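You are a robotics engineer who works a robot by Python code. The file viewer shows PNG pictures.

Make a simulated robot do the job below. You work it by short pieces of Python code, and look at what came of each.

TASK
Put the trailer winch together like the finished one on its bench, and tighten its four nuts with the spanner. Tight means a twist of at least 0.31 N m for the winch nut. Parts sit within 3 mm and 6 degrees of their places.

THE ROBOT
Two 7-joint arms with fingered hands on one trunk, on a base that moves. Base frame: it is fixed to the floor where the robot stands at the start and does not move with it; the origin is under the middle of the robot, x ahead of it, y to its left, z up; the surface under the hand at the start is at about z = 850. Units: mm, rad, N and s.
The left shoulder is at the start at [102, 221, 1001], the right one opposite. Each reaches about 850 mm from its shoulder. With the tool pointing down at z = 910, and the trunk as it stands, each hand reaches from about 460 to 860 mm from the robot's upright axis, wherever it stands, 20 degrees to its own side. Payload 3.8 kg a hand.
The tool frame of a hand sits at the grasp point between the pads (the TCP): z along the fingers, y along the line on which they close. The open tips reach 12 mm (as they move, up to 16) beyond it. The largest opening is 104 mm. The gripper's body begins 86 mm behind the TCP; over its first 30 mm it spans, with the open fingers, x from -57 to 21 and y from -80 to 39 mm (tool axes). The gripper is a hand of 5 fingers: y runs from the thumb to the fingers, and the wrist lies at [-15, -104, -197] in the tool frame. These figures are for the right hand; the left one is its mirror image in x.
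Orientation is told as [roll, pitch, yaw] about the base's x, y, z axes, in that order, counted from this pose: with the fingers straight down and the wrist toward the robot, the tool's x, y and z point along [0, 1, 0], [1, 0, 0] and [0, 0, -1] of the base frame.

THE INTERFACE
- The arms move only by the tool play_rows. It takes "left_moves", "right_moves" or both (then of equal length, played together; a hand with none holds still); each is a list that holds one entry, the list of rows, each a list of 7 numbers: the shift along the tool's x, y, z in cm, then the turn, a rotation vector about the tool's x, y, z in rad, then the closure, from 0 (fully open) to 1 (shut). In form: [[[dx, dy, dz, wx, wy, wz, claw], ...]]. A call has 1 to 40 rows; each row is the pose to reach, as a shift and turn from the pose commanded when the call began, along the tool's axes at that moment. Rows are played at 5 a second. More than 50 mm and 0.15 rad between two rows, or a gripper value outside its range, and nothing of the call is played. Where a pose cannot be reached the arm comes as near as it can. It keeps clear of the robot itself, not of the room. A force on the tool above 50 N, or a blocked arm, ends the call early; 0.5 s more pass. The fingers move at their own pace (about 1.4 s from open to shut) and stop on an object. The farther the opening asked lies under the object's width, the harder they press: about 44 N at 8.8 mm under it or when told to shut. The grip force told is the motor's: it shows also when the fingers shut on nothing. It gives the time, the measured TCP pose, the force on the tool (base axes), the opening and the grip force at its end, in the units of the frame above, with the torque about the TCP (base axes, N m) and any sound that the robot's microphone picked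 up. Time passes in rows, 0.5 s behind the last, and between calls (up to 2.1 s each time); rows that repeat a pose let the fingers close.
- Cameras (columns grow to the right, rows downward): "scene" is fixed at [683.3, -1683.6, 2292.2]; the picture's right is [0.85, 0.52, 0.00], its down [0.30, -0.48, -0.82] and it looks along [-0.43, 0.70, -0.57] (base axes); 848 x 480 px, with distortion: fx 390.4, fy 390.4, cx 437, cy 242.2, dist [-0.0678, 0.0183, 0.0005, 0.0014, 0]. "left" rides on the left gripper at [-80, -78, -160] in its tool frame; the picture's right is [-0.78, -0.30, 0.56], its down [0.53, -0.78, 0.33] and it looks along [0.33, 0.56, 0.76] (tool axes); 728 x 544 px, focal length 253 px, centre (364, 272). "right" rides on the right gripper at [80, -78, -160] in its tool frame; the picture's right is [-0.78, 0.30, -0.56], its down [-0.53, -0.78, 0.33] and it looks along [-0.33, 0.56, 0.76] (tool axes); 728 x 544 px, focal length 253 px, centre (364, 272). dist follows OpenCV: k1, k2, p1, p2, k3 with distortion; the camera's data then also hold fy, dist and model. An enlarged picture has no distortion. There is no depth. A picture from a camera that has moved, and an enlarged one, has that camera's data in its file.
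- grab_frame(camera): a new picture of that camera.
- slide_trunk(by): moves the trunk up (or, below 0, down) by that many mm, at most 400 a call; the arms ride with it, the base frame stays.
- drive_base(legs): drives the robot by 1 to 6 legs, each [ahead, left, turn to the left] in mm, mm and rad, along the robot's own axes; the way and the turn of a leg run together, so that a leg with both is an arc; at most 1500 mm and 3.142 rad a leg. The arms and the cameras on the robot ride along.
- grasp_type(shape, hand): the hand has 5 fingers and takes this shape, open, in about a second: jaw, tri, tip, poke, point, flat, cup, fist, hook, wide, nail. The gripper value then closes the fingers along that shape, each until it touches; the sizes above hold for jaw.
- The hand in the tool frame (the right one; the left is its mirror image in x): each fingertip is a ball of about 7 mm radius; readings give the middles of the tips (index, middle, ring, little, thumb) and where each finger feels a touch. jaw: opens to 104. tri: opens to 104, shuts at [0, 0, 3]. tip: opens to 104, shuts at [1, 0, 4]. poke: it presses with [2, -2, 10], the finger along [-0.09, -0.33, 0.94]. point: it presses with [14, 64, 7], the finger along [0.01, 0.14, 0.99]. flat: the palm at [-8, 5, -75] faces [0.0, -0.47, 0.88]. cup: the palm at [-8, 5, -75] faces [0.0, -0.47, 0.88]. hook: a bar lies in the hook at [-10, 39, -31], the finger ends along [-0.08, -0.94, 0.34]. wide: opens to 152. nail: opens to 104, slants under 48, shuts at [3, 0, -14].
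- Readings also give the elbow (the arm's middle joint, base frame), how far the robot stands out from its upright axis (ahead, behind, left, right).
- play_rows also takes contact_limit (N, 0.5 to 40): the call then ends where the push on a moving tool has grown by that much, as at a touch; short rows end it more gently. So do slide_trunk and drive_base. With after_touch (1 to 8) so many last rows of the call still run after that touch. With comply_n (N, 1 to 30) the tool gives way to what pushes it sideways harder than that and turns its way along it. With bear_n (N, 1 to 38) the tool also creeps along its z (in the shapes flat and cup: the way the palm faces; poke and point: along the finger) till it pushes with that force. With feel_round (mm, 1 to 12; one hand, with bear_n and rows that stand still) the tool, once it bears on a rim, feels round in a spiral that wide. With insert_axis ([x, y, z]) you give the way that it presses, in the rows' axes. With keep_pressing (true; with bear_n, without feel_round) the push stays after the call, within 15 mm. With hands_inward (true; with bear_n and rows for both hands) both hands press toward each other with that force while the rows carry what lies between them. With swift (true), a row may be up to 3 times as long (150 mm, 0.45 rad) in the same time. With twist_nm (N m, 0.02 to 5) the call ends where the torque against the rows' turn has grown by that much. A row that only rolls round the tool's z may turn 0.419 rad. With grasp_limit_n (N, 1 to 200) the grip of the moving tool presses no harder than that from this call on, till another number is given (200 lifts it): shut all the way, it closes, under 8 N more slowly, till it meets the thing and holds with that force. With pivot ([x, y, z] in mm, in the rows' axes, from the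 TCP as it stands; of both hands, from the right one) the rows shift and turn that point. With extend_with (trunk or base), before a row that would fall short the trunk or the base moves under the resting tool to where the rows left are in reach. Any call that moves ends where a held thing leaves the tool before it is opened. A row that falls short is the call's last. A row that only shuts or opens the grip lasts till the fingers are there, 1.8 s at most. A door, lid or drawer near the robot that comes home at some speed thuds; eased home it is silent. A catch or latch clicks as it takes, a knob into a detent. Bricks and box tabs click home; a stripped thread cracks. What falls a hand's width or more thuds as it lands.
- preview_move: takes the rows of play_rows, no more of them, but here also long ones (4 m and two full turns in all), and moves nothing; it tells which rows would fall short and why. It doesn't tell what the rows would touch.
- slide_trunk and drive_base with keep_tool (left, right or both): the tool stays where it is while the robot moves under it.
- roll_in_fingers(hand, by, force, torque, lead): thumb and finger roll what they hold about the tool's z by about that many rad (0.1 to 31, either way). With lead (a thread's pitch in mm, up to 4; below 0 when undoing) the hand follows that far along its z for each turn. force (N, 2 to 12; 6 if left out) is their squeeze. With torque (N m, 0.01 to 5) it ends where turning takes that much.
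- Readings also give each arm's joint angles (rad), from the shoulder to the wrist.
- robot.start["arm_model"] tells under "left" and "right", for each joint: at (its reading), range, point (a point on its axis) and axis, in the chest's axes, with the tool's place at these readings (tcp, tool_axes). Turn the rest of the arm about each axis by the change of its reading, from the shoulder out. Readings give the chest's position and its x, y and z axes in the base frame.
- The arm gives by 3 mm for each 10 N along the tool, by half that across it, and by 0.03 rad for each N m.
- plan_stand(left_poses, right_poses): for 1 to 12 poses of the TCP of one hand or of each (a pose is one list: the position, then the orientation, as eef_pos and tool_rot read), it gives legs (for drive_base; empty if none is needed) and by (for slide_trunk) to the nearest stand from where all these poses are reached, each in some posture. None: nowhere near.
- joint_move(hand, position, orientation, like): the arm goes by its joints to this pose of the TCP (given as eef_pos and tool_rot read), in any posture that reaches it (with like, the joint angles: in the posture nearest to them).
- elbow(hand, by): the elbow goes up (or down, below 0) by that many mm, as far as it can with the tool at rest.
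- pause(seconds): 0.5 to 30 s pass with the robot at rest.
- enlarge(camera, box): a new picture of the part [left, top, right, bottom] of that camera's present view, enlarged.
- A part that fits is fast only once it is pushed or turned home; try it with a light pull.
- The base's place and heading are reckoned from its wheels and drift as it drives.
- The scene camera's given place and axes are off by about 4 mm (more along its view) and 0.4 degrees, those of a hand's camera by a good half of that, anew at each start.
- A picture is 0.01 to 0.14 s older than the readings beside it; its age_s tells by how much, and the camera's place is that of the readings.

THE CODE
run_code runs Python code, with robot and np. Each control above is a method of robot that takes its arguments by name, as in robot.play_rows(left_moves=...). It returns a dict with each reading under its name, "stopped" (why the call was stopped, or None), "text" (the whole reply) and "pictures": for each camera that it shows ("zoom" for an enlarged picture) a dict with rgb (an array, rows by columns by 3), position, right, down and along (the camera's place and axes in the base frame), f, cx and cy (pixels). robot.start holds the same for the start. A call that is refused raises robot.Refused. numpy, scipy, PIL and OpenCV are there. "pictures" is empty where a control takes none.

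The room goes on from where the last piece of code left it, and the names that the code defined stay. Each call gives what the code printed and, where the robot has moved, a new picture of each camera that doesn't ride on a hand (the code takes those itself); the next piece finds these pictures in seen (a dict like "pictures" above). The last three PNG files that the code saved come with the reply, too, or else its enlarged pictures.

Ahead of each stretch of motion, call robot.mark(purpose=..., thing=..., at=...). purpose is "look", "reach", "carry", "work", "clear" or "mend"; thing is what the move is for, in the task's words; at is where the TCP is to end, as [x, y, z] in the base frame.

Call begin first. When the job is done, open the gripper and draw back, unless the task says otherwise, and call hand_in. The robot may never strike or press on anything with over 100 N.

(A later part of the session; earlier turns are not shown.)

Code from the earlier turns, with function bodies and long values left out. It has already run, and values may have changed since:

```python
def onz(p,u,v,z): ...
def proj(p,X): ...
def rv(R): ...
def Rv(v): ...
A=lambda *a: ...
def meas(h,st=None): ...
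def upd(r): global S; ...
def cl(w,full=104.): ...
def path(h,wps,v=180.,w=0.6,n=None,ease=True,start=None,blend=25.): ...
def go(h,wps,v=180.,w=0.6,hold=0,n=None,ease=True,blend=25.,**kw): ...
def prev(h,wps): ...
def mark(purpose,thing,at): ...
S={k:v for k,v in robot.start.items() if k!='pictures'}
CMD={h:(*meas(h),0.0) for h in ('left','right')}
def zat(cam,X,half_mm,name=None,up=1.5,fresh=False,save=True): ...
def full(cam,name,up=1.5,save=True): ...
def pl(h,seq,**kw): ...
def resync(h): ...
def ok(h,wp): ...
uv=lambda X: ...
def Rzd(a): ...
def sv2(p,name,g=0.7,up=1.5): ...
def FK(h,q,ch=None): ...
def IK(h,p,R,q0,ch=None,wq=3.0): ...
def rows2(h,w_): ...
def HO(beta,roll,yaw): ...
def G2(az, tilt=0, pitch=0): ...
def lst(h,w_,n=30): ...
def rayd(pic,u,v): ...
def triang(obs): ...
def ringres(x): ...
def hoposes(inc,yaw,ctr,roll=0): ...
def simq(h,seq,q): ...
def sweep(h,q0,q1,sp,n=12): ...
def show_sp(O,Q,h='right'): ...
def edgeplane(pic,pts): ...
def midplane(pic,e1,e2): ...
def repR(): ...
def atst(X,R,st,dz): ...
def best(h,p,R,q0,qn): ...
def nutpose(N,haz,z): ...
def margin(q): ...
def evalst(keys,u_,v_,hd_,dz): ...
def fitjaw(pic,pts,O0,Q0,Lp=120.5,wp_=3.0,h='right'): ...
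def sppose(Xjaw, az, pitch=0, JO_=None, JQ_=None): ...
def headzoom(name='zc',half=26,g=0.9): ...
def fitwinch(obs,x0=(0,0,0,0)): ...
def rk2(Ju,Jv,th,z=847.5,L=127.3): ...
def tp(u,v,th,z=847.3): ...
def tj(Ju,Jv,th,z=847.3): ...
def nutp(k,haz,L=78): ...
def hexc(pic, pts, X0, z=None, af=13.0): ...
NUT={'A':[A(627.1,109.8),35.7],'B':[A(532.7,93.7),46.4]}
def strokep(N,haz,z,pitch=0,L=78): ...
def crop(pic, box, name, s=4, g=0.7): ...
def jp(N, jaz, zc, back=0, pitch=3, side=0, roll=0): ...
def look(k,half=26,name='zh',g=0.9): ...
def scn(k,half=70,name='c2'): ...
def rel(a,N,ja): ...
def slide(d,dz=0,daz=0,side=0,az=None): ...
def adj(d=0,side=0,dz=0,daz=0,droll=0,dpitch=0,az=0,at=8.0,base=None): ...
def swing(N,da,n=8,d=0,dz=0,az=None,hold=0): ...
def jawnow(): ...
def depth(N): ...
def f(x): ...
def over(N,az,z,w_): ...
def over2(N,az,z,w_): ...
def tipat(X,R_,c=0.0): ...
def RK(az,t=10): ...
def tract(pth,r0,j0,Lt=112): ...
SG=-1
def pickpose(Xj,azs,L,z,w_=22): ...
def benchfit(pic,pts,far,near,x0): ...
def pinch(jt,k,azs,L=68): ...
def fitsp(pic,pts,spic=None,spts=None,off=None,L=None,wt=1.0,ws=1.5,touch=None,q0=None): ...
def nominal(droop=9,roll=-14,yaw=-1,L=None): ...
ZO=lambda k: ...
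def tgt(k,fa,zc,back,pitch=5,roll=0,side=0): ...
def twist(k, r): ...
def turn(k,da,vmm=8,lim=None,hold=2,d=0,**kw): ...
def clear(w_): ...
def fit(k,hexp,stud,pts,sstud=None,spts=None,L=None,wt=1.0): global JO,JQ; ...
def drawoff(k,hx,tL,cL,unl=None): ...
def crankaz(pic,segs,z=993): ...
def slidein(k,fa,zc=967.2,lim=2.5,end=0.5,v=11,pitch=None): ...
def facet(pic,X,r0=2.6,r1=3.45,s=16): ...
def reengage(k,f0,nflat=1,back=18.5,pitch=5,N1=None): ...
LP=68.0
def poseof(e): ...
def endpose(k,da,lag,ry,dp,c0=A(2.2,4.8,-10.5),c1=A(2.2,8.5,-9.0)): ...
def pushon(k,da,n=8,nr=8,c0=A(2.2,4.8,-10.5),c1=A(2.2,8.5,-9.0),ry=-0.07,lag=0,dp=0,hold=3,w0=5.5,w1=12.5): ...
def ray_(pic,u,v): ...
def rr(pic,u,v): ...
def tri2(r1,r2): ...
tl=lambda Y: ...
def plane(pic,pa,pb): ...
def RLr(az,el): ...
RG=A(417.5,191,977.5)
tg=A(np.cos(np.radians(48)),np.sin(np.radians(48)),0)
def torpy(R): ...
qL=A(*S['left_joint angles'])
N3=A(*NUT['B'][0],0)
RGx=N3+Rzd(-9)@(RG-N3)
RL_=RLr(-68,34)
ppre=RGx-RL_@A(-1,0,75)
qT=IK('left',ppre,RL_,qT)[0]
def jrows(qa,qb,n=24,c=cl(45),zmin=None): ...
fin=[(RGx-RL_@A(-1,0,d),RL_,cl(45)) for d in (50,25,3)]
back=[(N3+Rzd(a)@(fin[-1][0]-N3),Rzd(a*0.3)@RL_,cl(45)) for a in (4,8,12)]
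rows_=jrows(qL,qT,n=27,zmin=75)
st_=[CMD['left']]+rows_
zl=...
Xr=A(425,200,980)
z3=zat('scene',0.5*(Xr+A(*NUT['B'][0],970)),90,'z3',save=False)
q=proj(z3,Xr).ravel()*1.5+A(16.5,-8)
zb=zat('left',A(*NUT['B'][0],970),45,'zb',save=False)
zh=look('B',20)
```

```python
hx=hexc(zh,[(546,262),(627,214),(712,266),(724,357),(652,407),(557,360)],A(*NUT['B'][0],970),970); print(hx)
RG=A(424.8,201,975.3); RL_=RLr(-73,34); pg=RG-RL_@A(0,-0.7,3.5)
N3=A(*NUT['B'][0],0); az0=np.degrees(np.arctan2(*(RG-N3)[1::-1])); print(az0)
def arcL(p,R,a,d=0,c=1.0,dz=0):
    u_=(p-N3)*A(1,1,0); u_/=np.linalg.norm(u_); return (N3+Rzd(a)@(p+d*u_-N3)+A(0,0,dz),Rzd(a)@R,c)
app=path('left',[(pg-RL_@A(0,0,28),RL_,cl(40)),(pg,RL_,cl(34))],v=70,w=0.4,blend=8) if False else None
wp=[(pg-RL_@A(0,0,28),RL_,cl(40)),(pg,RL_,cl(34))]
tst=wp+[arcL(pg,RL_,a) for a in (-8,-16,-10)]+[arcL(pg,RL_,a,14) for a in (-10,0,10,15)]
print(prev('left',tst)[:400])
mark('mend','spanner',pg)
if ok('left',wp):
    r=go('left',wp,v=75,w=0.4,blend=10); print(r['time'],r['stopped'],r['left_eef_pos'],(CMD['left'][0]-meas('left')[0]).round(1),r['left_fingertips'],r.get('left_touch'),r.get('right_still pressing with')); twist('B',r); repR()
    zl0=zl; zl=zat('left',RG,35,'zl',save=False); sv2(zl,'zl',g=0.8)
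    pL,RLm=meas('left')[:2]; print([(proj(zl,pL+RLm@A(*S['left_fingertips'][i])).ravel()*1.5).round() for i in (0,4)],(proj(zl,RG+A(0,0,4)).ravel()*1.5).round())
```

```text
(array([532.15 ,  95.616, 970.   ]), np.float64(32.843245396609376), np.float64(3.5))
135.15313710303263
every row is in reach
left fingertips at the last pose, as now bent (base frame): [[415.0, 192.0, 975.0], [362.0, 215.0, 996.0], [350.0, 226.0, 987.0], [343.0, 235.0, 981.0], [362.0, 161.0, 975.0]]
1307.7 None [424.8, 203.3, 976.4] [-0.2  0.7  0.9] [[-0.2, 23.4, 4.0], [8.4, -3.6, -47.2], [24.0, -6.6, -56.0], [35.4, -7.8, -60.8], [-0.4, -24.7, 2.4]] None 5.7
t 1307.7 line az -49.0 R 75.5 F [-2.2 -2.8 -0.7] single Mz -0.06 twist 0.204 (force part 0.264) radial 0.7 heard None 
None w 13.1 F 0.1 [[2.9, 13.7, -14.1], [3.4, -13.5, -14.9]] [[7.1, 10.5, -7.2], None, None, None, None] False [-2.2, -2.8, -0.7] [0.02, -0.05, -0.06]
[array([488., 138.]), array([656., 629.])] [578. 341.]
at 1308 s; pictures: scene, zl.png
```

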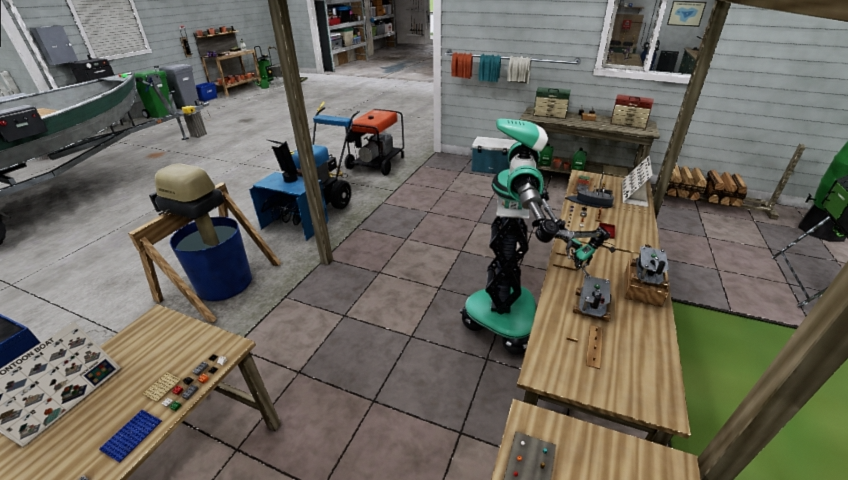

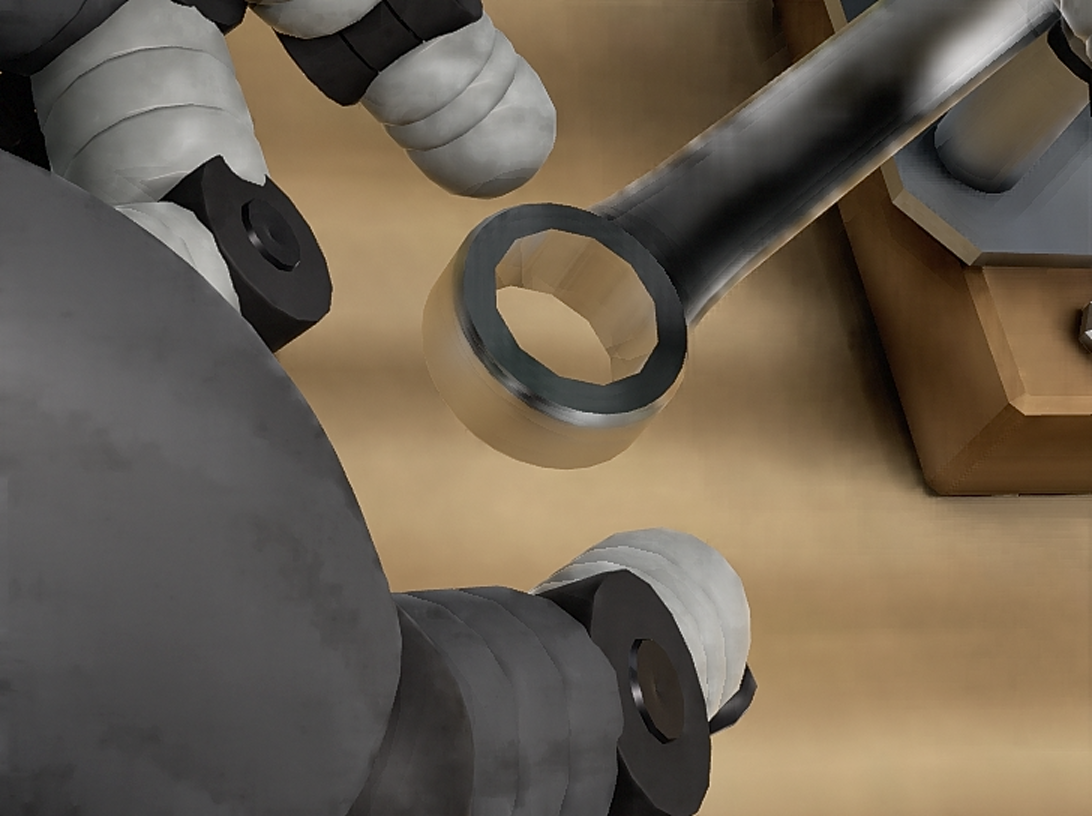

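```python
z3=zat('scene',0.5*(Xr+A(*NUT['B'][0],970)),90,'z3',save=False); q=proj(z3,Xr).ravel()*1.5+A(16.5,-8)
crop(z3,(int(q[0]-90),int(q[1]-60),int(q[0]+50),int(q[1]+50)),'c1',s=8,g=0.7)
pL,RLm=meas('left')[:2]
print('tips in scene',[(proj(z3,pL+RLm@A(*S['left_fingertips'][i])).ravel()*1.5+A(16.5,-8)).round(1) for i in (0,4)])
for zz in (976,978,980,982,984):
    X_=onz(zl,577/1.5,308/1.5,zz); print(X_.round(1),np.linalg.norm(X_-A(*NUT['B'][0],970)).round(1),(proj(z3,X_).ravel()*1.5+A(16.5,-8)).round(1),'mid in tool',(RLm.T@(X_-A(0,0,4)-pL)).round(1))
a,e=tri2(rr(zl,577,308),rr(zl0,627,445)); print(a,e)
```

```text
tips in scene [array([618.3, 292.6]), array([539.9, 279.1])]
[430.3 199.5 976. ] 146.8 [587.3 287.7] mid in tool [0.7 4.1 6.8]
[428.9 200.4 978. ] 148.4 [586.2 283.9] mid in tool [-0.3  3.1  4.7]
[427.6 201.2 980. ] 150.1 [585. 280.] mid in tool [-1.3  2.   2.6]
[426.2 202.  982. ] 151.7 [583.9 276.2] mid in tool [-2.3  1.   0.5]
[424.9 202.8 984. ] 153.4 [582.7 272.3] mid in tool [-3.3 -0.  -1.6]
[423.68  203.569 985.8  ] 2.6072636443202333
at 1308 s; pictures: c1.png
```

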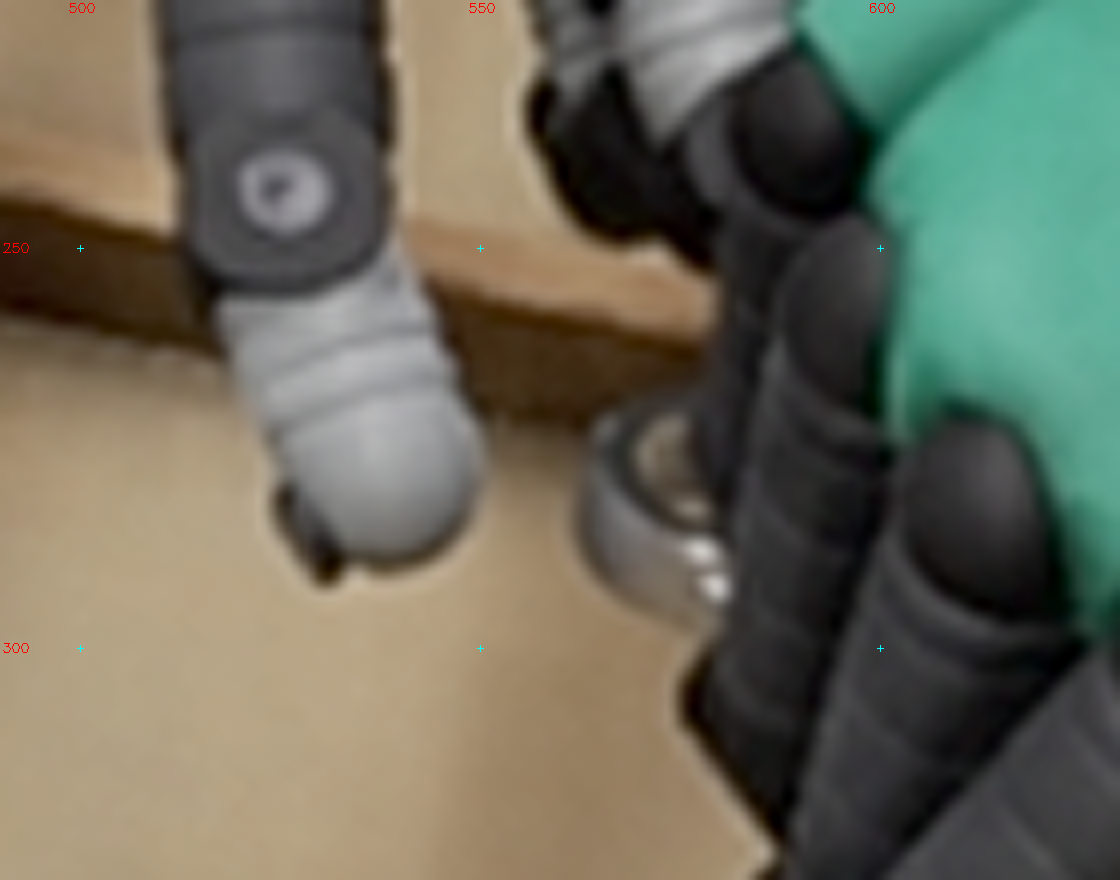

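```python
p0,R0,c0=CMD['left']; p1=p0+R0@A(-1.2,1.0,-1.4)
sq=[(p1,R0,cl(30)),(p1,R0,cl(26)),(p1,R0,1.0),(p1,R0,1.0)]
mark('mend','spanner',p1)
if ok('left',sq):
    r=pl('left',sq,grasp_limit_n=12); print(r['time'],r['stopped'],r['left_eef_pos'],r['left_gripper_width'],r['left_gripper_force'],r['left_fingertips'],r.get('left_touch'),r['left_wrist_force'],r.get('right_still pressing with')); twist('B',r); repR()
    zl=zat('left',RG,35,'zl',save=False); sv2(zl,'zl',g=0.8); zh=look('B',20)
```

```text
1309.6 None [425.8, 204.1, 979.3] 21.0 5.8 [[-0.4, 15.8, 4.1], [7.9, -3.8, -55.9], [25.1, -5.8, -62.5], [35.6, -8.0, -68.9], [-0.7, -16.4, 2.5]] [[0.0, 12.7, 3.0], None, None, None, [0.1, -10.4, 1.0]] [1.1, 0.1, -0.1] 5.7
t 1309.6 line az -48.7 R 75.1 F [-3.5  -4.13 -0.53] mean Mz -0.04 twist 0.362 (force part 0.402) radial 0.8 heard None 
None w 13.2 F 0.1 [[2.9, 13.7, -14.1], [3.4, -13.5, -14.9]] [[7.2, 10.1, -7.4], None, None, None, None] False [-3.6, -4.6, -0.9] [0.03, -0.03, -0.04]
{'tL': (331, 478), 'cL': (475, 610), 'cR': (610, 481), 'tR': (474, 350), 'cRb': (612, 490), 'tRb': (479, 362)}
at 1310 s; pictures: scene, zl.png, zh.png
```

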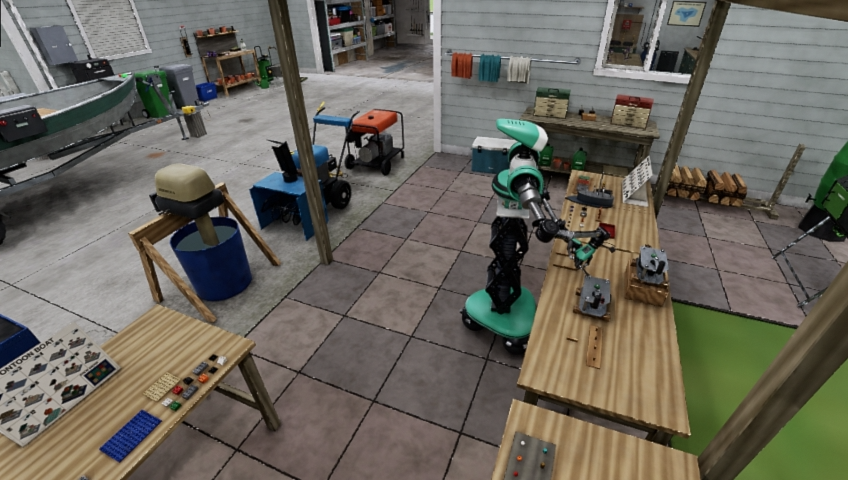

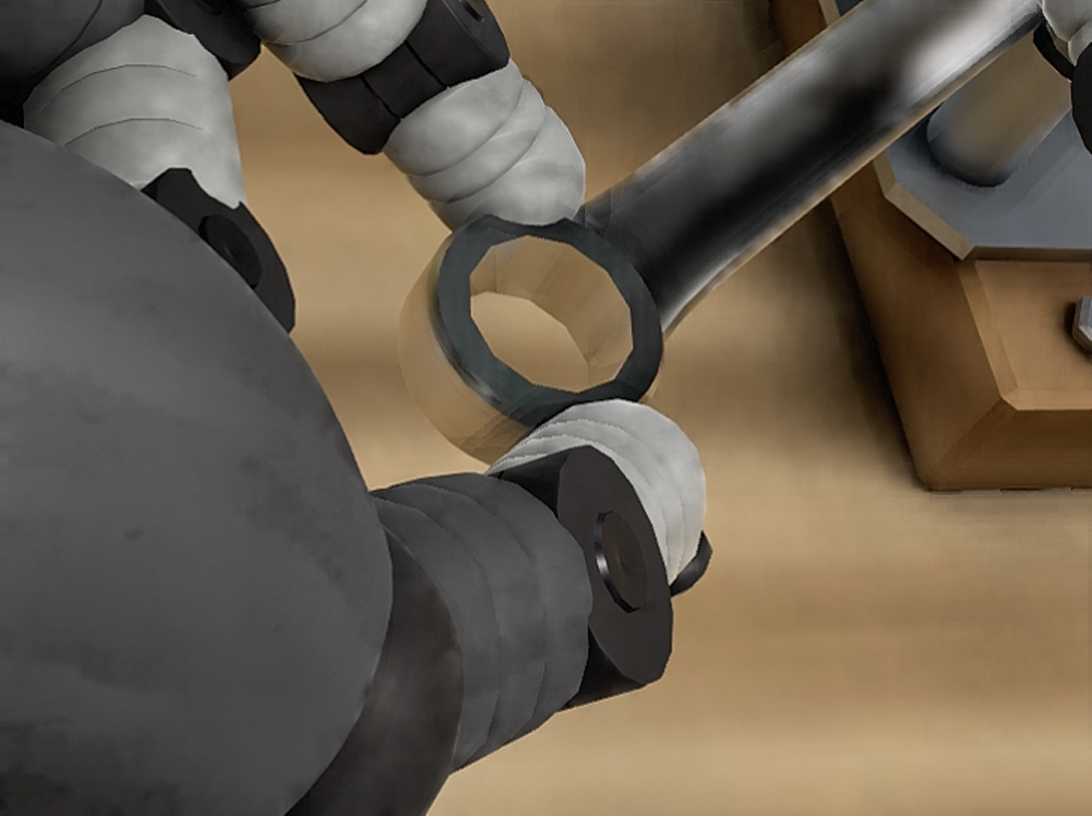

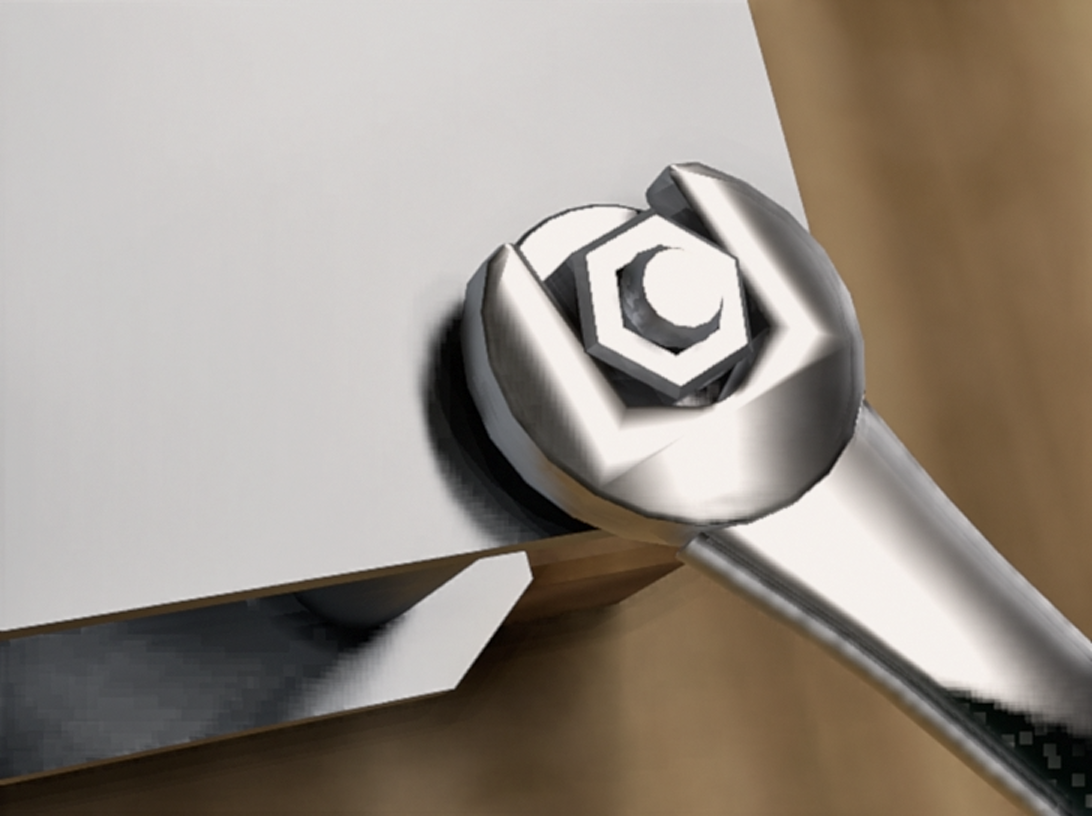

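```python
pL0,RL0,_=CMD['left']; qR=A(*S['right_joint angles']); qLc=A(*S['left_joint angles'])
def Rpin(az,pitch,roll):  # tool x toward az, nose up by pitch, index side lower by roll
    return Rzd(az)@Rv(A(0,-np.radians(pitch),0))@Rv(A(np.radians(roll),0,0))@G2(0,90)
print(Rpin(-35.5,-4.7,4.6).round(3),meas('right')[1].round(3))
for a in (10,15,20,25,30):
    w_=arcL(pL0,RL0,a,14); q,e1,e2=IK('left',w_[0],w_[1],qLc)
    t=prev('left',[arcL(pL0,RL0,a*t,14) for t in (0.25,0.5,0.75,1)]).split('\n')[0]
    az=135.2+a; P=N3+Rzd(az)@A(84,0,972); out=[]
    for pt in (6,3,0):
        R1=Rpin(az-180,pt,2); q2,e1,e2=IK('right',P-R1@A(3,0,-9),R1,qR); out.append((pt,round(e1,1),round(e2,3),q2[5].round(2)))
    print(a,q.round(2),t[:120],out)
```

```text
[[ 0.811 -0.584 -0.02 ]
 [-0.579 -0.808  0.113]
 [-0.082 -0.08  -0.993]] [[ 0.816 -0.578 -0.019]
 [-0.572 -0.812  0.115]
 [-0.082 -0.083 -0.993]]
10 [ 0.34 -0.11 -1.38  1.48 -0.52 -0.83  2.15] every row is in reach [(6, np.float64(11.6), np.float64(0.094), np.float64(-2.01)), (3, np.float64(9.0), np.float64(0.073), np.float64(-2.01)), (0, np.float64(6.2), np.float64(0.051), np.float64(-2.01))]
15 [ 0.31 -0.16 -1.42  1.44 -0.63 -0.93  2.26] every row is in reach [(6, np.float64(5.8), np.float64(0.048), np.float64(-2.01)), (3, np.float64(3.4), np.float64(0.028), np.float64(-2.01)), (0, np.float64(0.8), np.float64(0.007), np.float64(-2.01))]
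20 [ 0.29 -0.23 -1.47  1.37 -0.71 -1.03  2.37] every row is in reach [(6, np.float64(0.1), np.float64(0.001), np.float64(-2.01)), (3, np.float64(0.0), np.float64(0.0), np.float64(-1.97)), (0, np.float64(0.0), np.float64(0.0), np.float64(-1.98))]
25 [ 0.28 -0.31 -1.52  1.28 -0.77 -1.13  2.47] left hand would fall short: row 3, 4 (row 3: the arm would meet the robot's body; short by 6.0 mm and 0.035 rad; no clea [(6, np.float64(0.0), np.float64(0.0), np.float64(-1.93)), (3, np.float64(0.0), np.float64(0.0), np.float64(-1.93)), (0, np.float64(0.0), np.float64(0.0), np.float64(-1.95))]
30 [ 0.27 -0.4  -1.57  1.18 -0.8  -1.22  2.57] left hand would fall short: row 3, 4 (row 3: the arm would meet the robot's body; short by 18.0 mm and 0.105 rad; no cle [(6, np.float64(0.0), np.float64(0.0), np.float64(-1.88)), (3, np.float64(0.0), np.float64(0.0), np.float64(-1.89)), (0, np.float64(0.0), np.float64(0.0), np.float64(-1.91))]
at 1310 s; pictures: scene
```

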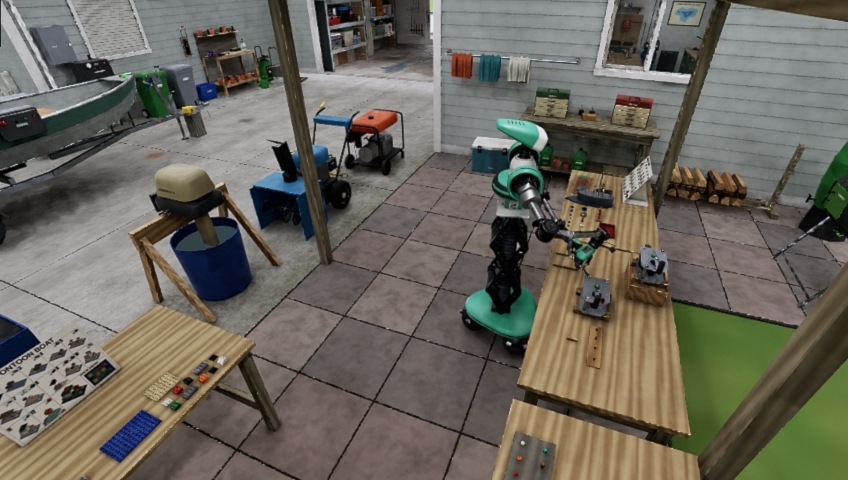

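```python
def rowsof(h,seq):
    p0,R0,_=CMD[h]; return [[*(R0.T@(w_[0]-p0)/10).tolist(),*rv(R0.T@w_[1]).tolist(),float(w_[2])] for w_ in seq]
def pl2(Lw,Rw,**kw):
    n=max(len(Lw),len(Rw)); Lw=Lw+[Lw[-1]]*(n-len(Lw)); Rw=Rw+[Rw[-1]]*(n-len(Rw))
    a=dict(left_moves=[rowsof('left',Lw)],right_moves=[rowsof('right',Rw)])
    t=robot.preview_move(**a)['text']
    if not t.startswith('every row'): print('NOT OK',t[:400]); return None
    r=robot.play_rows(**a,**kw); upd(r)
    if r['stopped']: resync('left'); resync('right')
    else: CMD['left']=Lw[-1]; CMD['right']=Rw[-1]
    return r
print(np.round(rowsof('left',[arcL(pL0,RL0,-5)]),3), np.round(rows2('left',[arcL(pL0,RL0,-5)]),3))
resync('right'); p0,R0,c0=CMD['right']; p0=p0+0.8*tg; CMD['right']=(p0,R0,c0)
AZH=135.2+19; PH=N3+Rzd(AZH)@A(85,0,972); RH=Rpin(AZH-180,3,2); hov=(PH-RH@A(3,0,-9)+A(0,0,17),RH,cl(24))
Rw=[(p0,R0,cl(24)),(p0-1*tg+A(0,0,2),R0,cl(24)),(p0-1*tg+A(0,0,10),R0,cl(24)),(p0-2*tg+A(0,0,17),R0,cl(24))]
for t in np.arange(1,9)/8:
    s=(1-np.cos(np.pi*t))/2; Rw.append((Rw[3][0]+(hov[0]-Rw[3][0])*s,R0@Rv(rv(R0.T@RH)*s),cl(24)))
Lw=[arcL(pL0,RL0,a) for a in (0,0,-0.5)]+[arcL(pL0,RL0,-0.5-18*t) for t in np.arange(1,10)/9]; Lw+=[Lw[-1]]*4
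print(hov[0].round(1),Lw[-1][0].round(1))
def twistL(k,r):
    p_=meas('left')[0]; F=A(*(r.get('left_mean force') or r['left_wrist_force'])); d=(p_-A(*NUT[k][0],p_[2]))/1000; m1=np.cross(d,F)[2]
    print('t',r['time'],'F',F,'single',r['left_wrist_force'],'Mz',r['left_wrist_torque'][2],'twist %.3f (force part %.3f)'%(m1+r['left_wrist_torque'][2],m1),'radial %.1f'%(-(F@d)/np.linalg.norm(d)),r['stopped'],r.get('heard'),r['left_gripper_width'],r['left_gripper_force'],r.get('left_touch'))
mark('work','nut',Lw[-1][0])
r=pl2(Lw,Rw)
if r:
    twistL('B',r); repR()
    zh=zat('right',A(*NUT['B'][0],970),22,'zh',save=False); sv2(zh,'zh',g=0.9)
    zl=zat('left',meas('left')[0],35,'zl',save=False); sv2(zl,'zl',g=0.8)
```

```text
[[ 0.311  1.221 -0.461  0.072  0.     0.049  1.   ]] [[[ 0.311  1.221 -0.461  0.072  0.     0.049  1.   ]]]
[453.6 132.5 979.9] [466.1 232.9 979. ]
t 1313.3 F [-1.78 -2.6   0.07] single [-1.8, -1.9, -0.3] Mz -0.01 twist 0.407 (force part 0.417) radial 1.6 None None 17.0 11.8 [[0.1, 11.3, 2.5], None, None, None, [0.4, -10.9, 1.5]]
None w 24.3 F 0.1 [[1.8, 18.5, -14.0], [2.2, -19.8, -15.2]] no touch False [-0.2, 0.2, 0.6] [0.02, 0.01, 0.06]
at 1313 s; pictures: scene, zh.png, zl.png
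```

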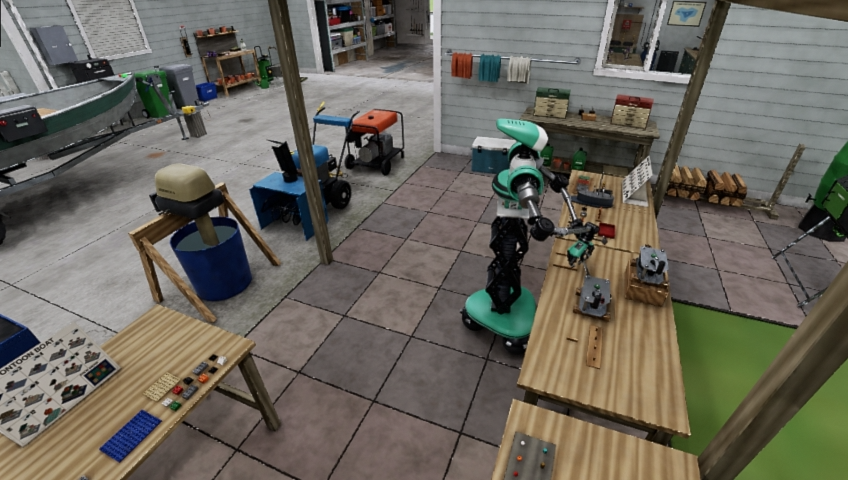

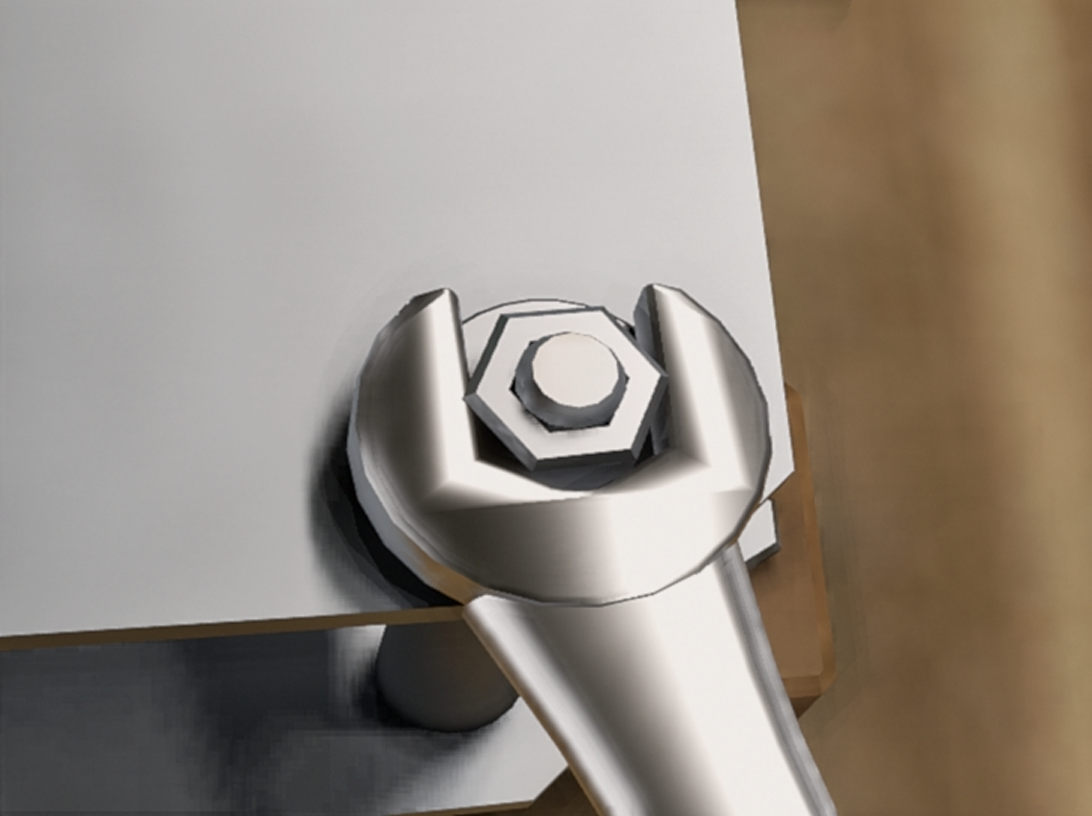

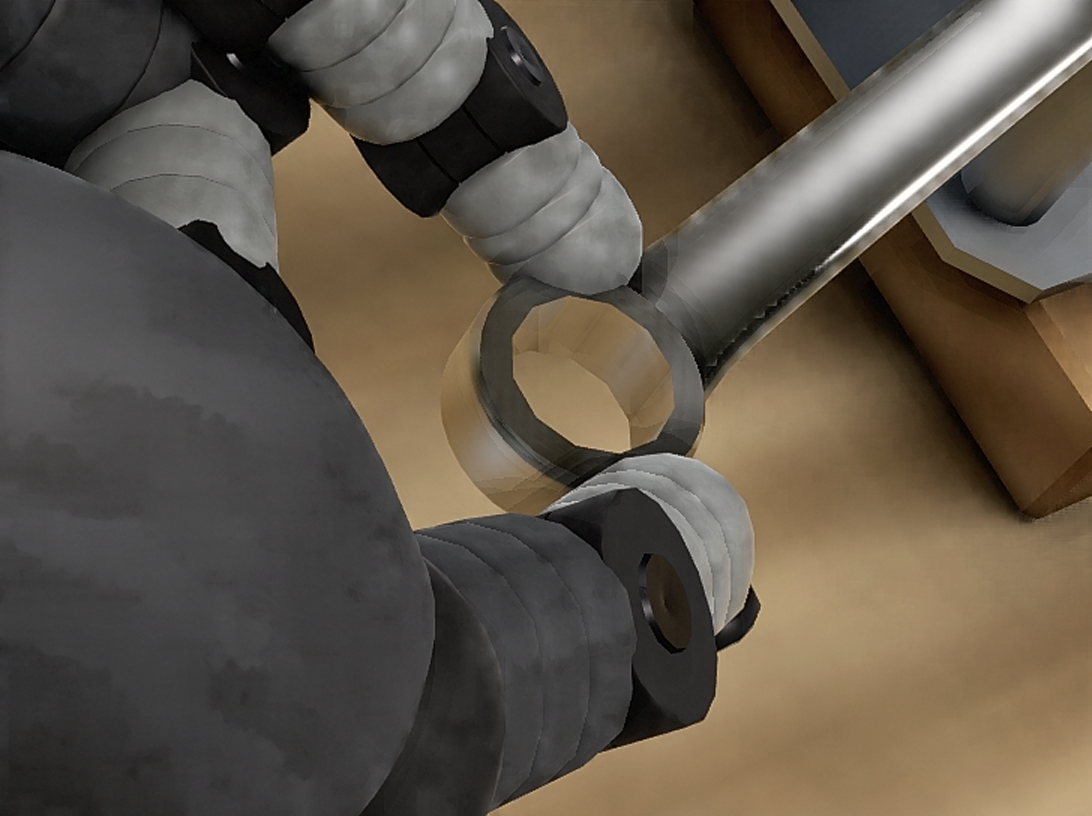

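```python
hx=hexc(zh,[(463,399),(500,313),(603,307),(668,376),(635,464),(533,471)],A(*NUT['B'][0],970),970); print(hx); NUT['B'][1]=hx[1]
e1=onz(zh,457/1.5,293/1.5,969.3)-onz(zh,476/1.5,460/1.5,970); js=np.degrees(np.arctan2(e1[1],e1[0])); f0=hx[1]+30; f0-=60*np.round((f0-js-3)/60); print(js,f0)
p1,R1,_=CMD['left']; un=f0-js+1.0
def rig(p,R,a,sh=A(0,0,0)): return (N3+Rzd(a)@(p+sh-N3),Rzd(a)@R,1.0)
ub=-A(np.cos(np.radians(f0-un)),np.sin(np.radians(f0-un)),0)
atot=AZH-(135.2-18.5)
Lw=[rig(p1,R1,un*t) for t in (0.5,1)]+[rig(p1,R1,un,ub*d) for d in (4,9,14,16.5)]
Lw+=[rig(p1,R1,un+(atot-un)*s,ub*16.5) for s in (0.05,0.14,0.27,0.42,0.58,0.73,0.86,0.95,1,1)]
print(un,atot,Lw[-1][0].round(1))
mark('mend','spanner',Lw[-1][0])
if ok('left',Lw):
    r=pl('left',Lw); twistL('B',r); repR()
    zh=zat('right',A(*NUT['B'][0],970)+A(-10,5,0),28,'zh',save=False); sv2(zh,'zh',g=0.9)
    p_,R_=meas('right')[:2]; z2=zat('right',p_+R_@A(6,0,0),35,'z2',save=False); sv2(z2,'z2',g=0.7)
    X=p_+R_@A(30,0,0); zs=zat('scene',X,40,'zs',save=False); q=proj(zs,X).ravel()*1.5+A(16,-8); crop(zs,(int(q[0]-100),int(q[1]-60),int(q[0]+110),int(q[1]+90)),'c1',s=6,g=0.7)
```

```text
(array([532.205,  93.272, 970.   ]), np.float64(15.111791632142342), np.float64(3.2))
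-79.30527834844652 -74.88820836785766
5.417069980588863 37.5 [383.1 175.1 979. ]
t 1315.8 F [-0.2  0.9  0. ] single [-0.2, 0.9, 0.0] Mz -0.03 twist -0.075 (force part -0.045) radial -0.9 stopped in row 7 (left hand): the held thing left the tool; the commanded pose is now the measured one None 6.0 0.1 None
stopped in row 7 (left hand): the held thing left the tool; the commanded pose is now the measured one w 24.3 F 0.0 [[1.8, 18.5, -14.0], [2.2, -19.8, -15.2]] no touch False [-0.5, 0.5, -0.5] [0.01, 0.0, 0.01]
at 1316 s; pictures: scene, zh.png, z2.png, c1.png
```

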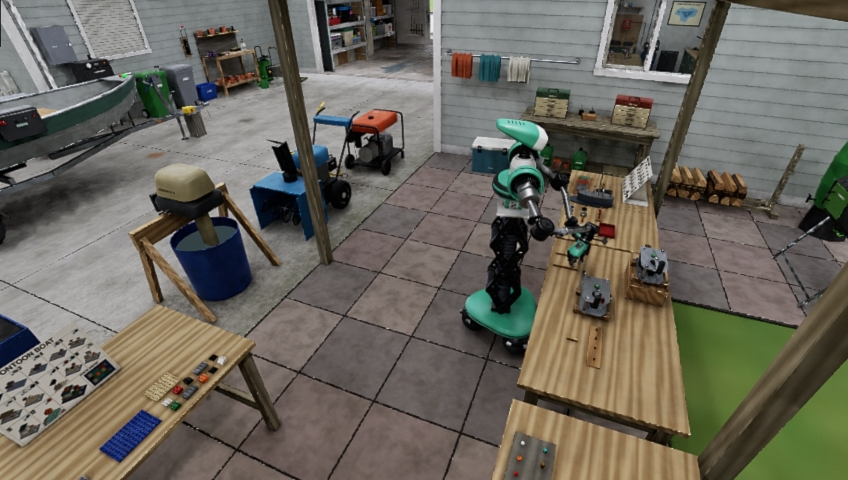

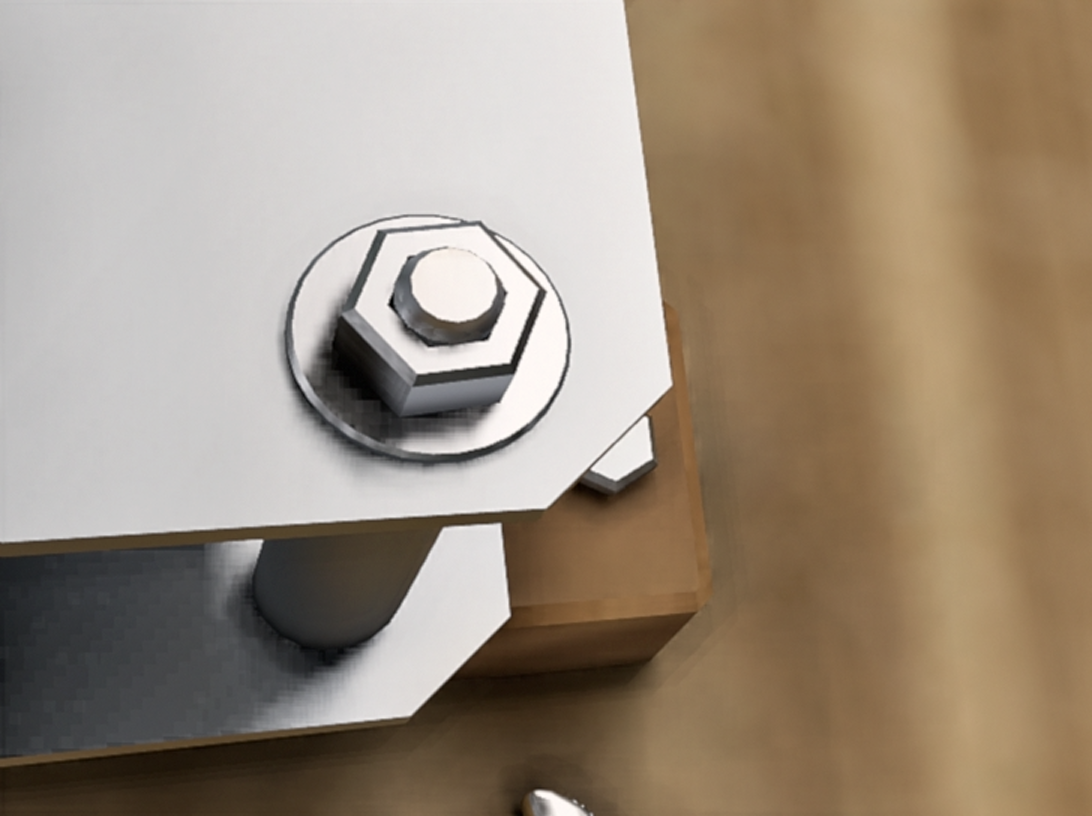

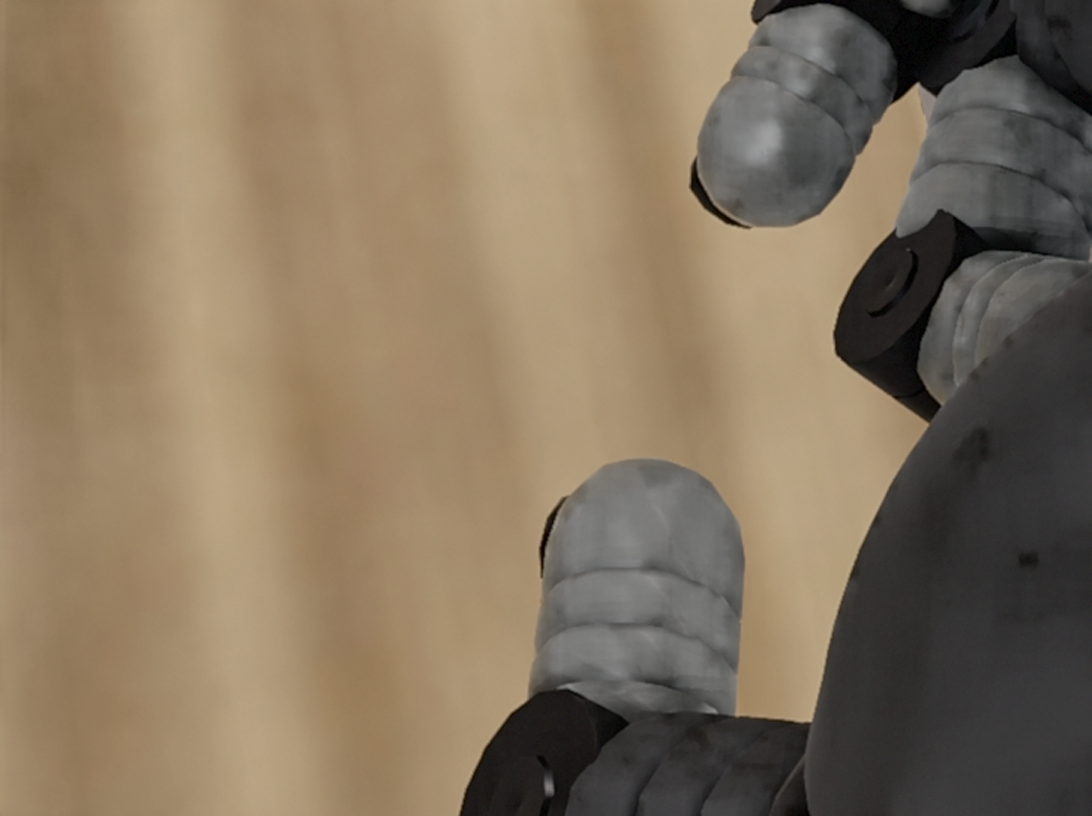

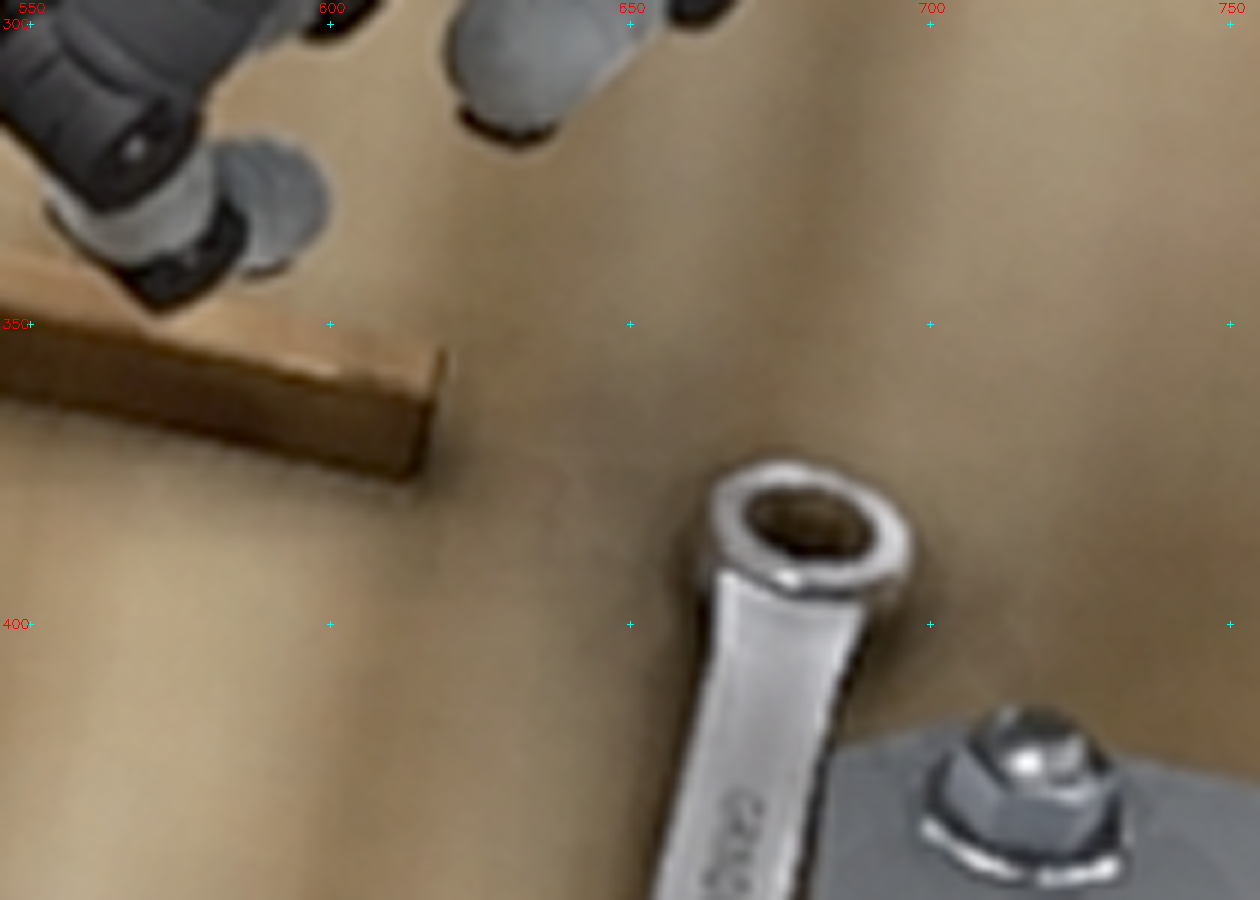

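```python
z3=zat('scene',A(500,180,870),120,'z3',save=False); sv2(z3,'z3',g=0.85)
fr=full('right','fr'); fl=full('left','fl')
print(S['text'][-300:], S.get('heard'))
```

```text
eading: [3.5, 379.8, 0.376]
stands out: [442.0, 370.0, 353.0, 555.0]
chest position: [-25.0, 372.4, 1349.9]
chest axes: [[0.9283, 0.3718, -0.0046], [-0.3718, 0.9283, 0.0002], [0.0043, 0.0015, 1.0]]
stopped in row 7 (left hand): the held thing left the tool; the commanded pose is now the measured one thud, thud
at 1316 s; pictures: z3.png, fr.png, fl.png
```

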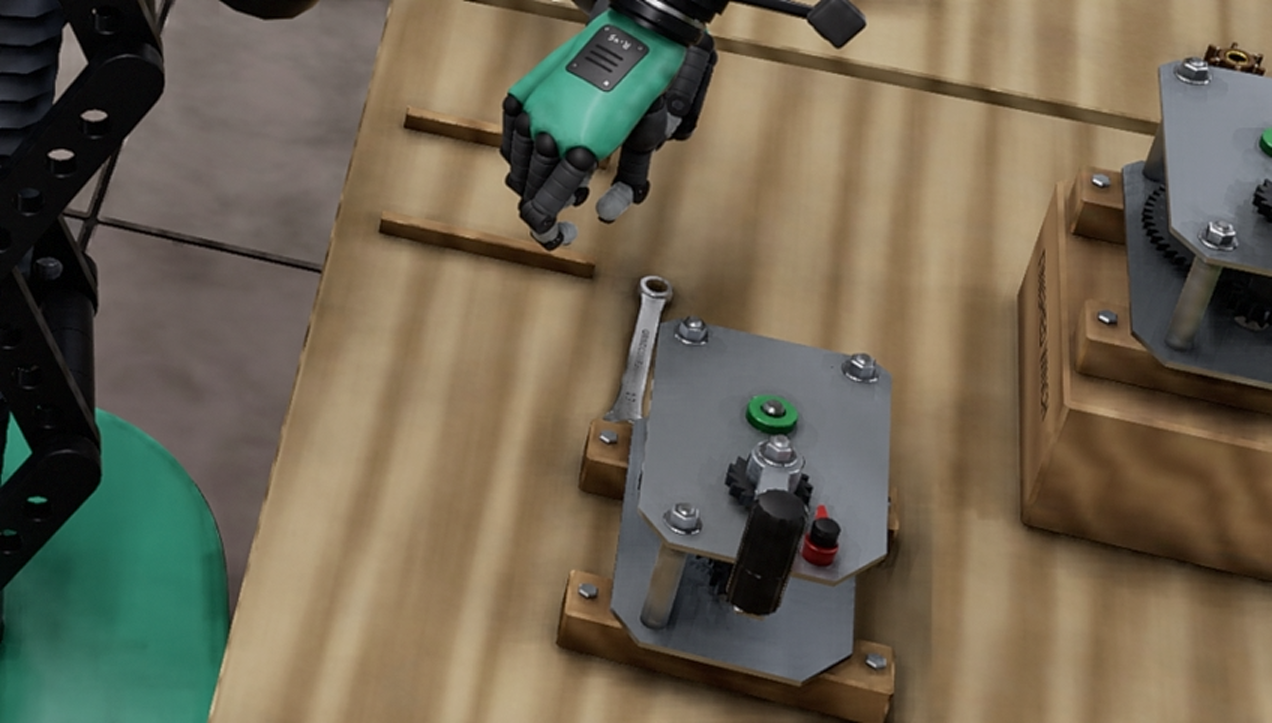

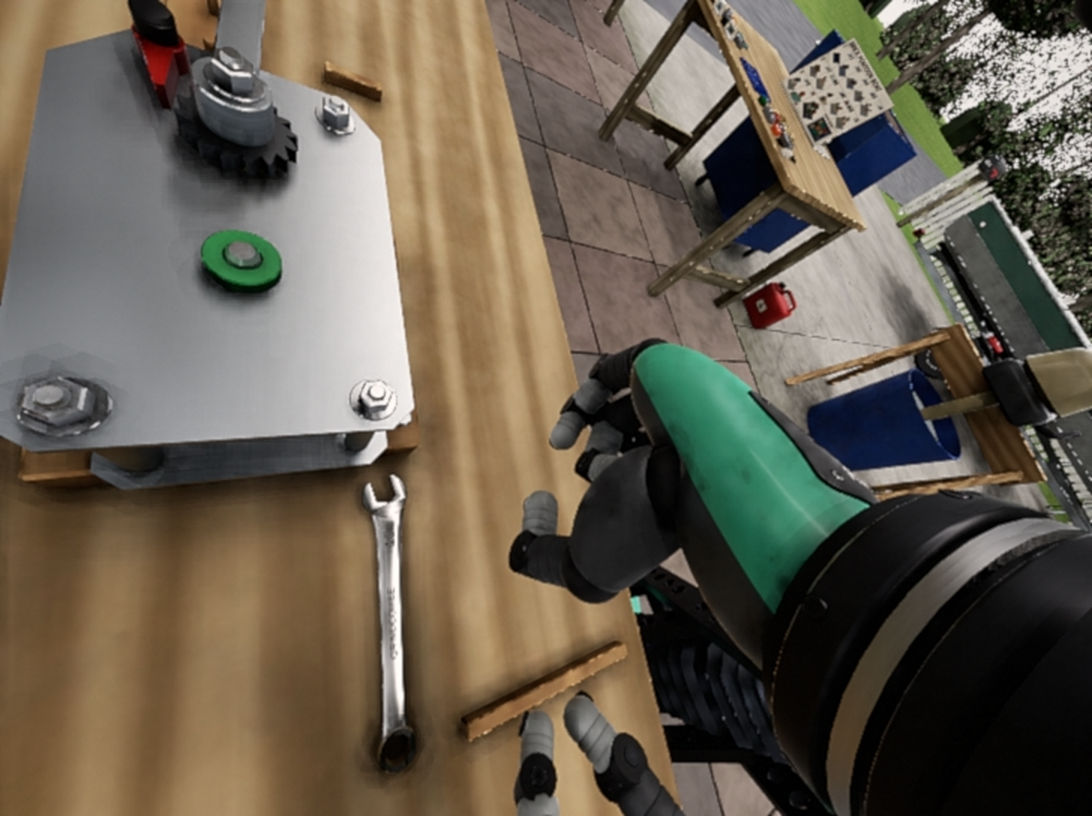

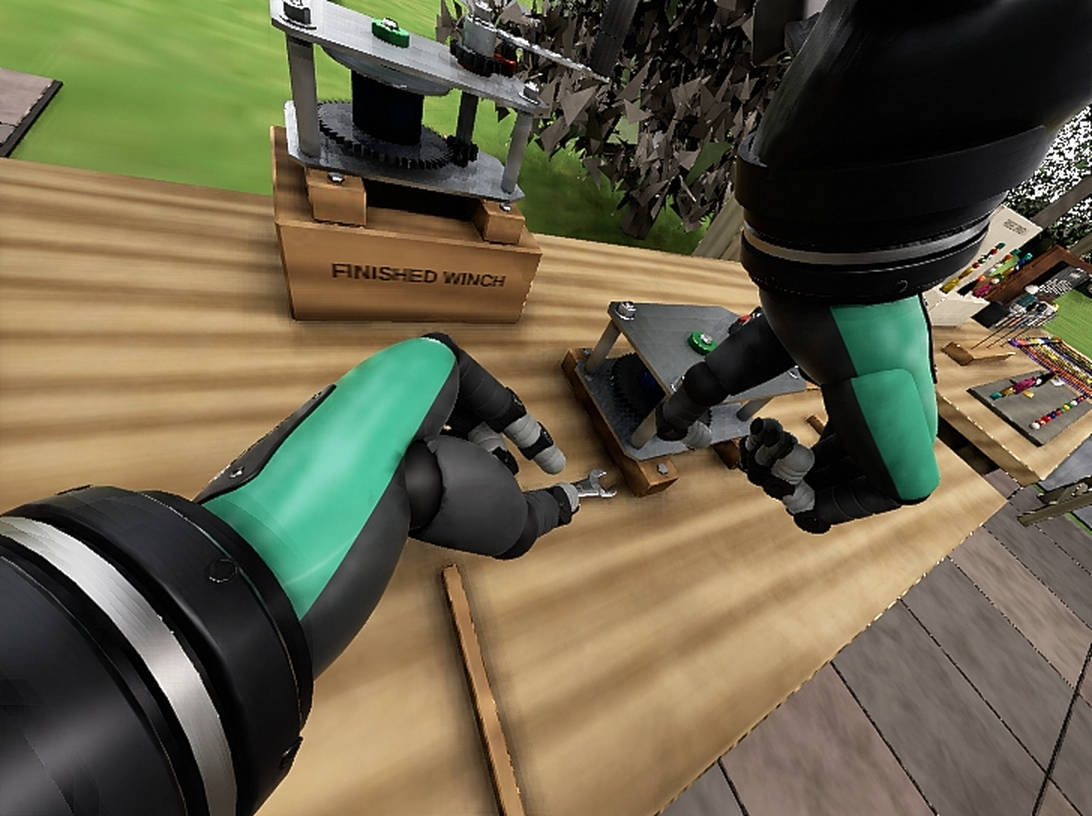

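```python
hx=hexc(zh,[(341,316),(378,231),(481,221),(546,292),(513,374),(413,385)],A(*NUT['B'][0],970),970); print('B',hx)
Jc=onz(fr,385/1.5,497/1.5,855.5); Rc=onz(fr,396/1.5,752/1.5,858); print(Jc,Rc,np.linalg.norm(Jc-Rc),np.degrees(np.arctan2(*(Jc-Rc)[1::-1])),uv(Jc),uv(Rc))
print('bush',onz(fr,241/1.5,254/1.5,968),'A',onz(fr,43/1.5,395/1.5,973),'W',onz(fr,228/1.5,60/1.5,1005))
zsp=zat('right',0.5*(Jc+Rc),95,'zsp',save=False); sv2(zsp,'zsp',g=0.9)
zA=zat('right',A(*NUT['A'][0],968),18,'zA',save=False); sv2(zA,'zA',g=0.9)
print(LP,SG)
```

```text
B (array([532.209,  93.249, 970.   ]), np.float64(15.868384511029559), np.float64(3.1))
[508.212 123.94  855.5  ] [490.907 271.526 858.   ] 148.6189337902101 -83.3120618583513 [522.013  33.807] [530.599 182.156]
bush [591.944  35.094 968.   ] A [628.162 109.575 973.   ] W [ 603.059  -28.801 1005.   ]
68.0 -1
at 1316 s; pictures: zsp.png, zA.png
```

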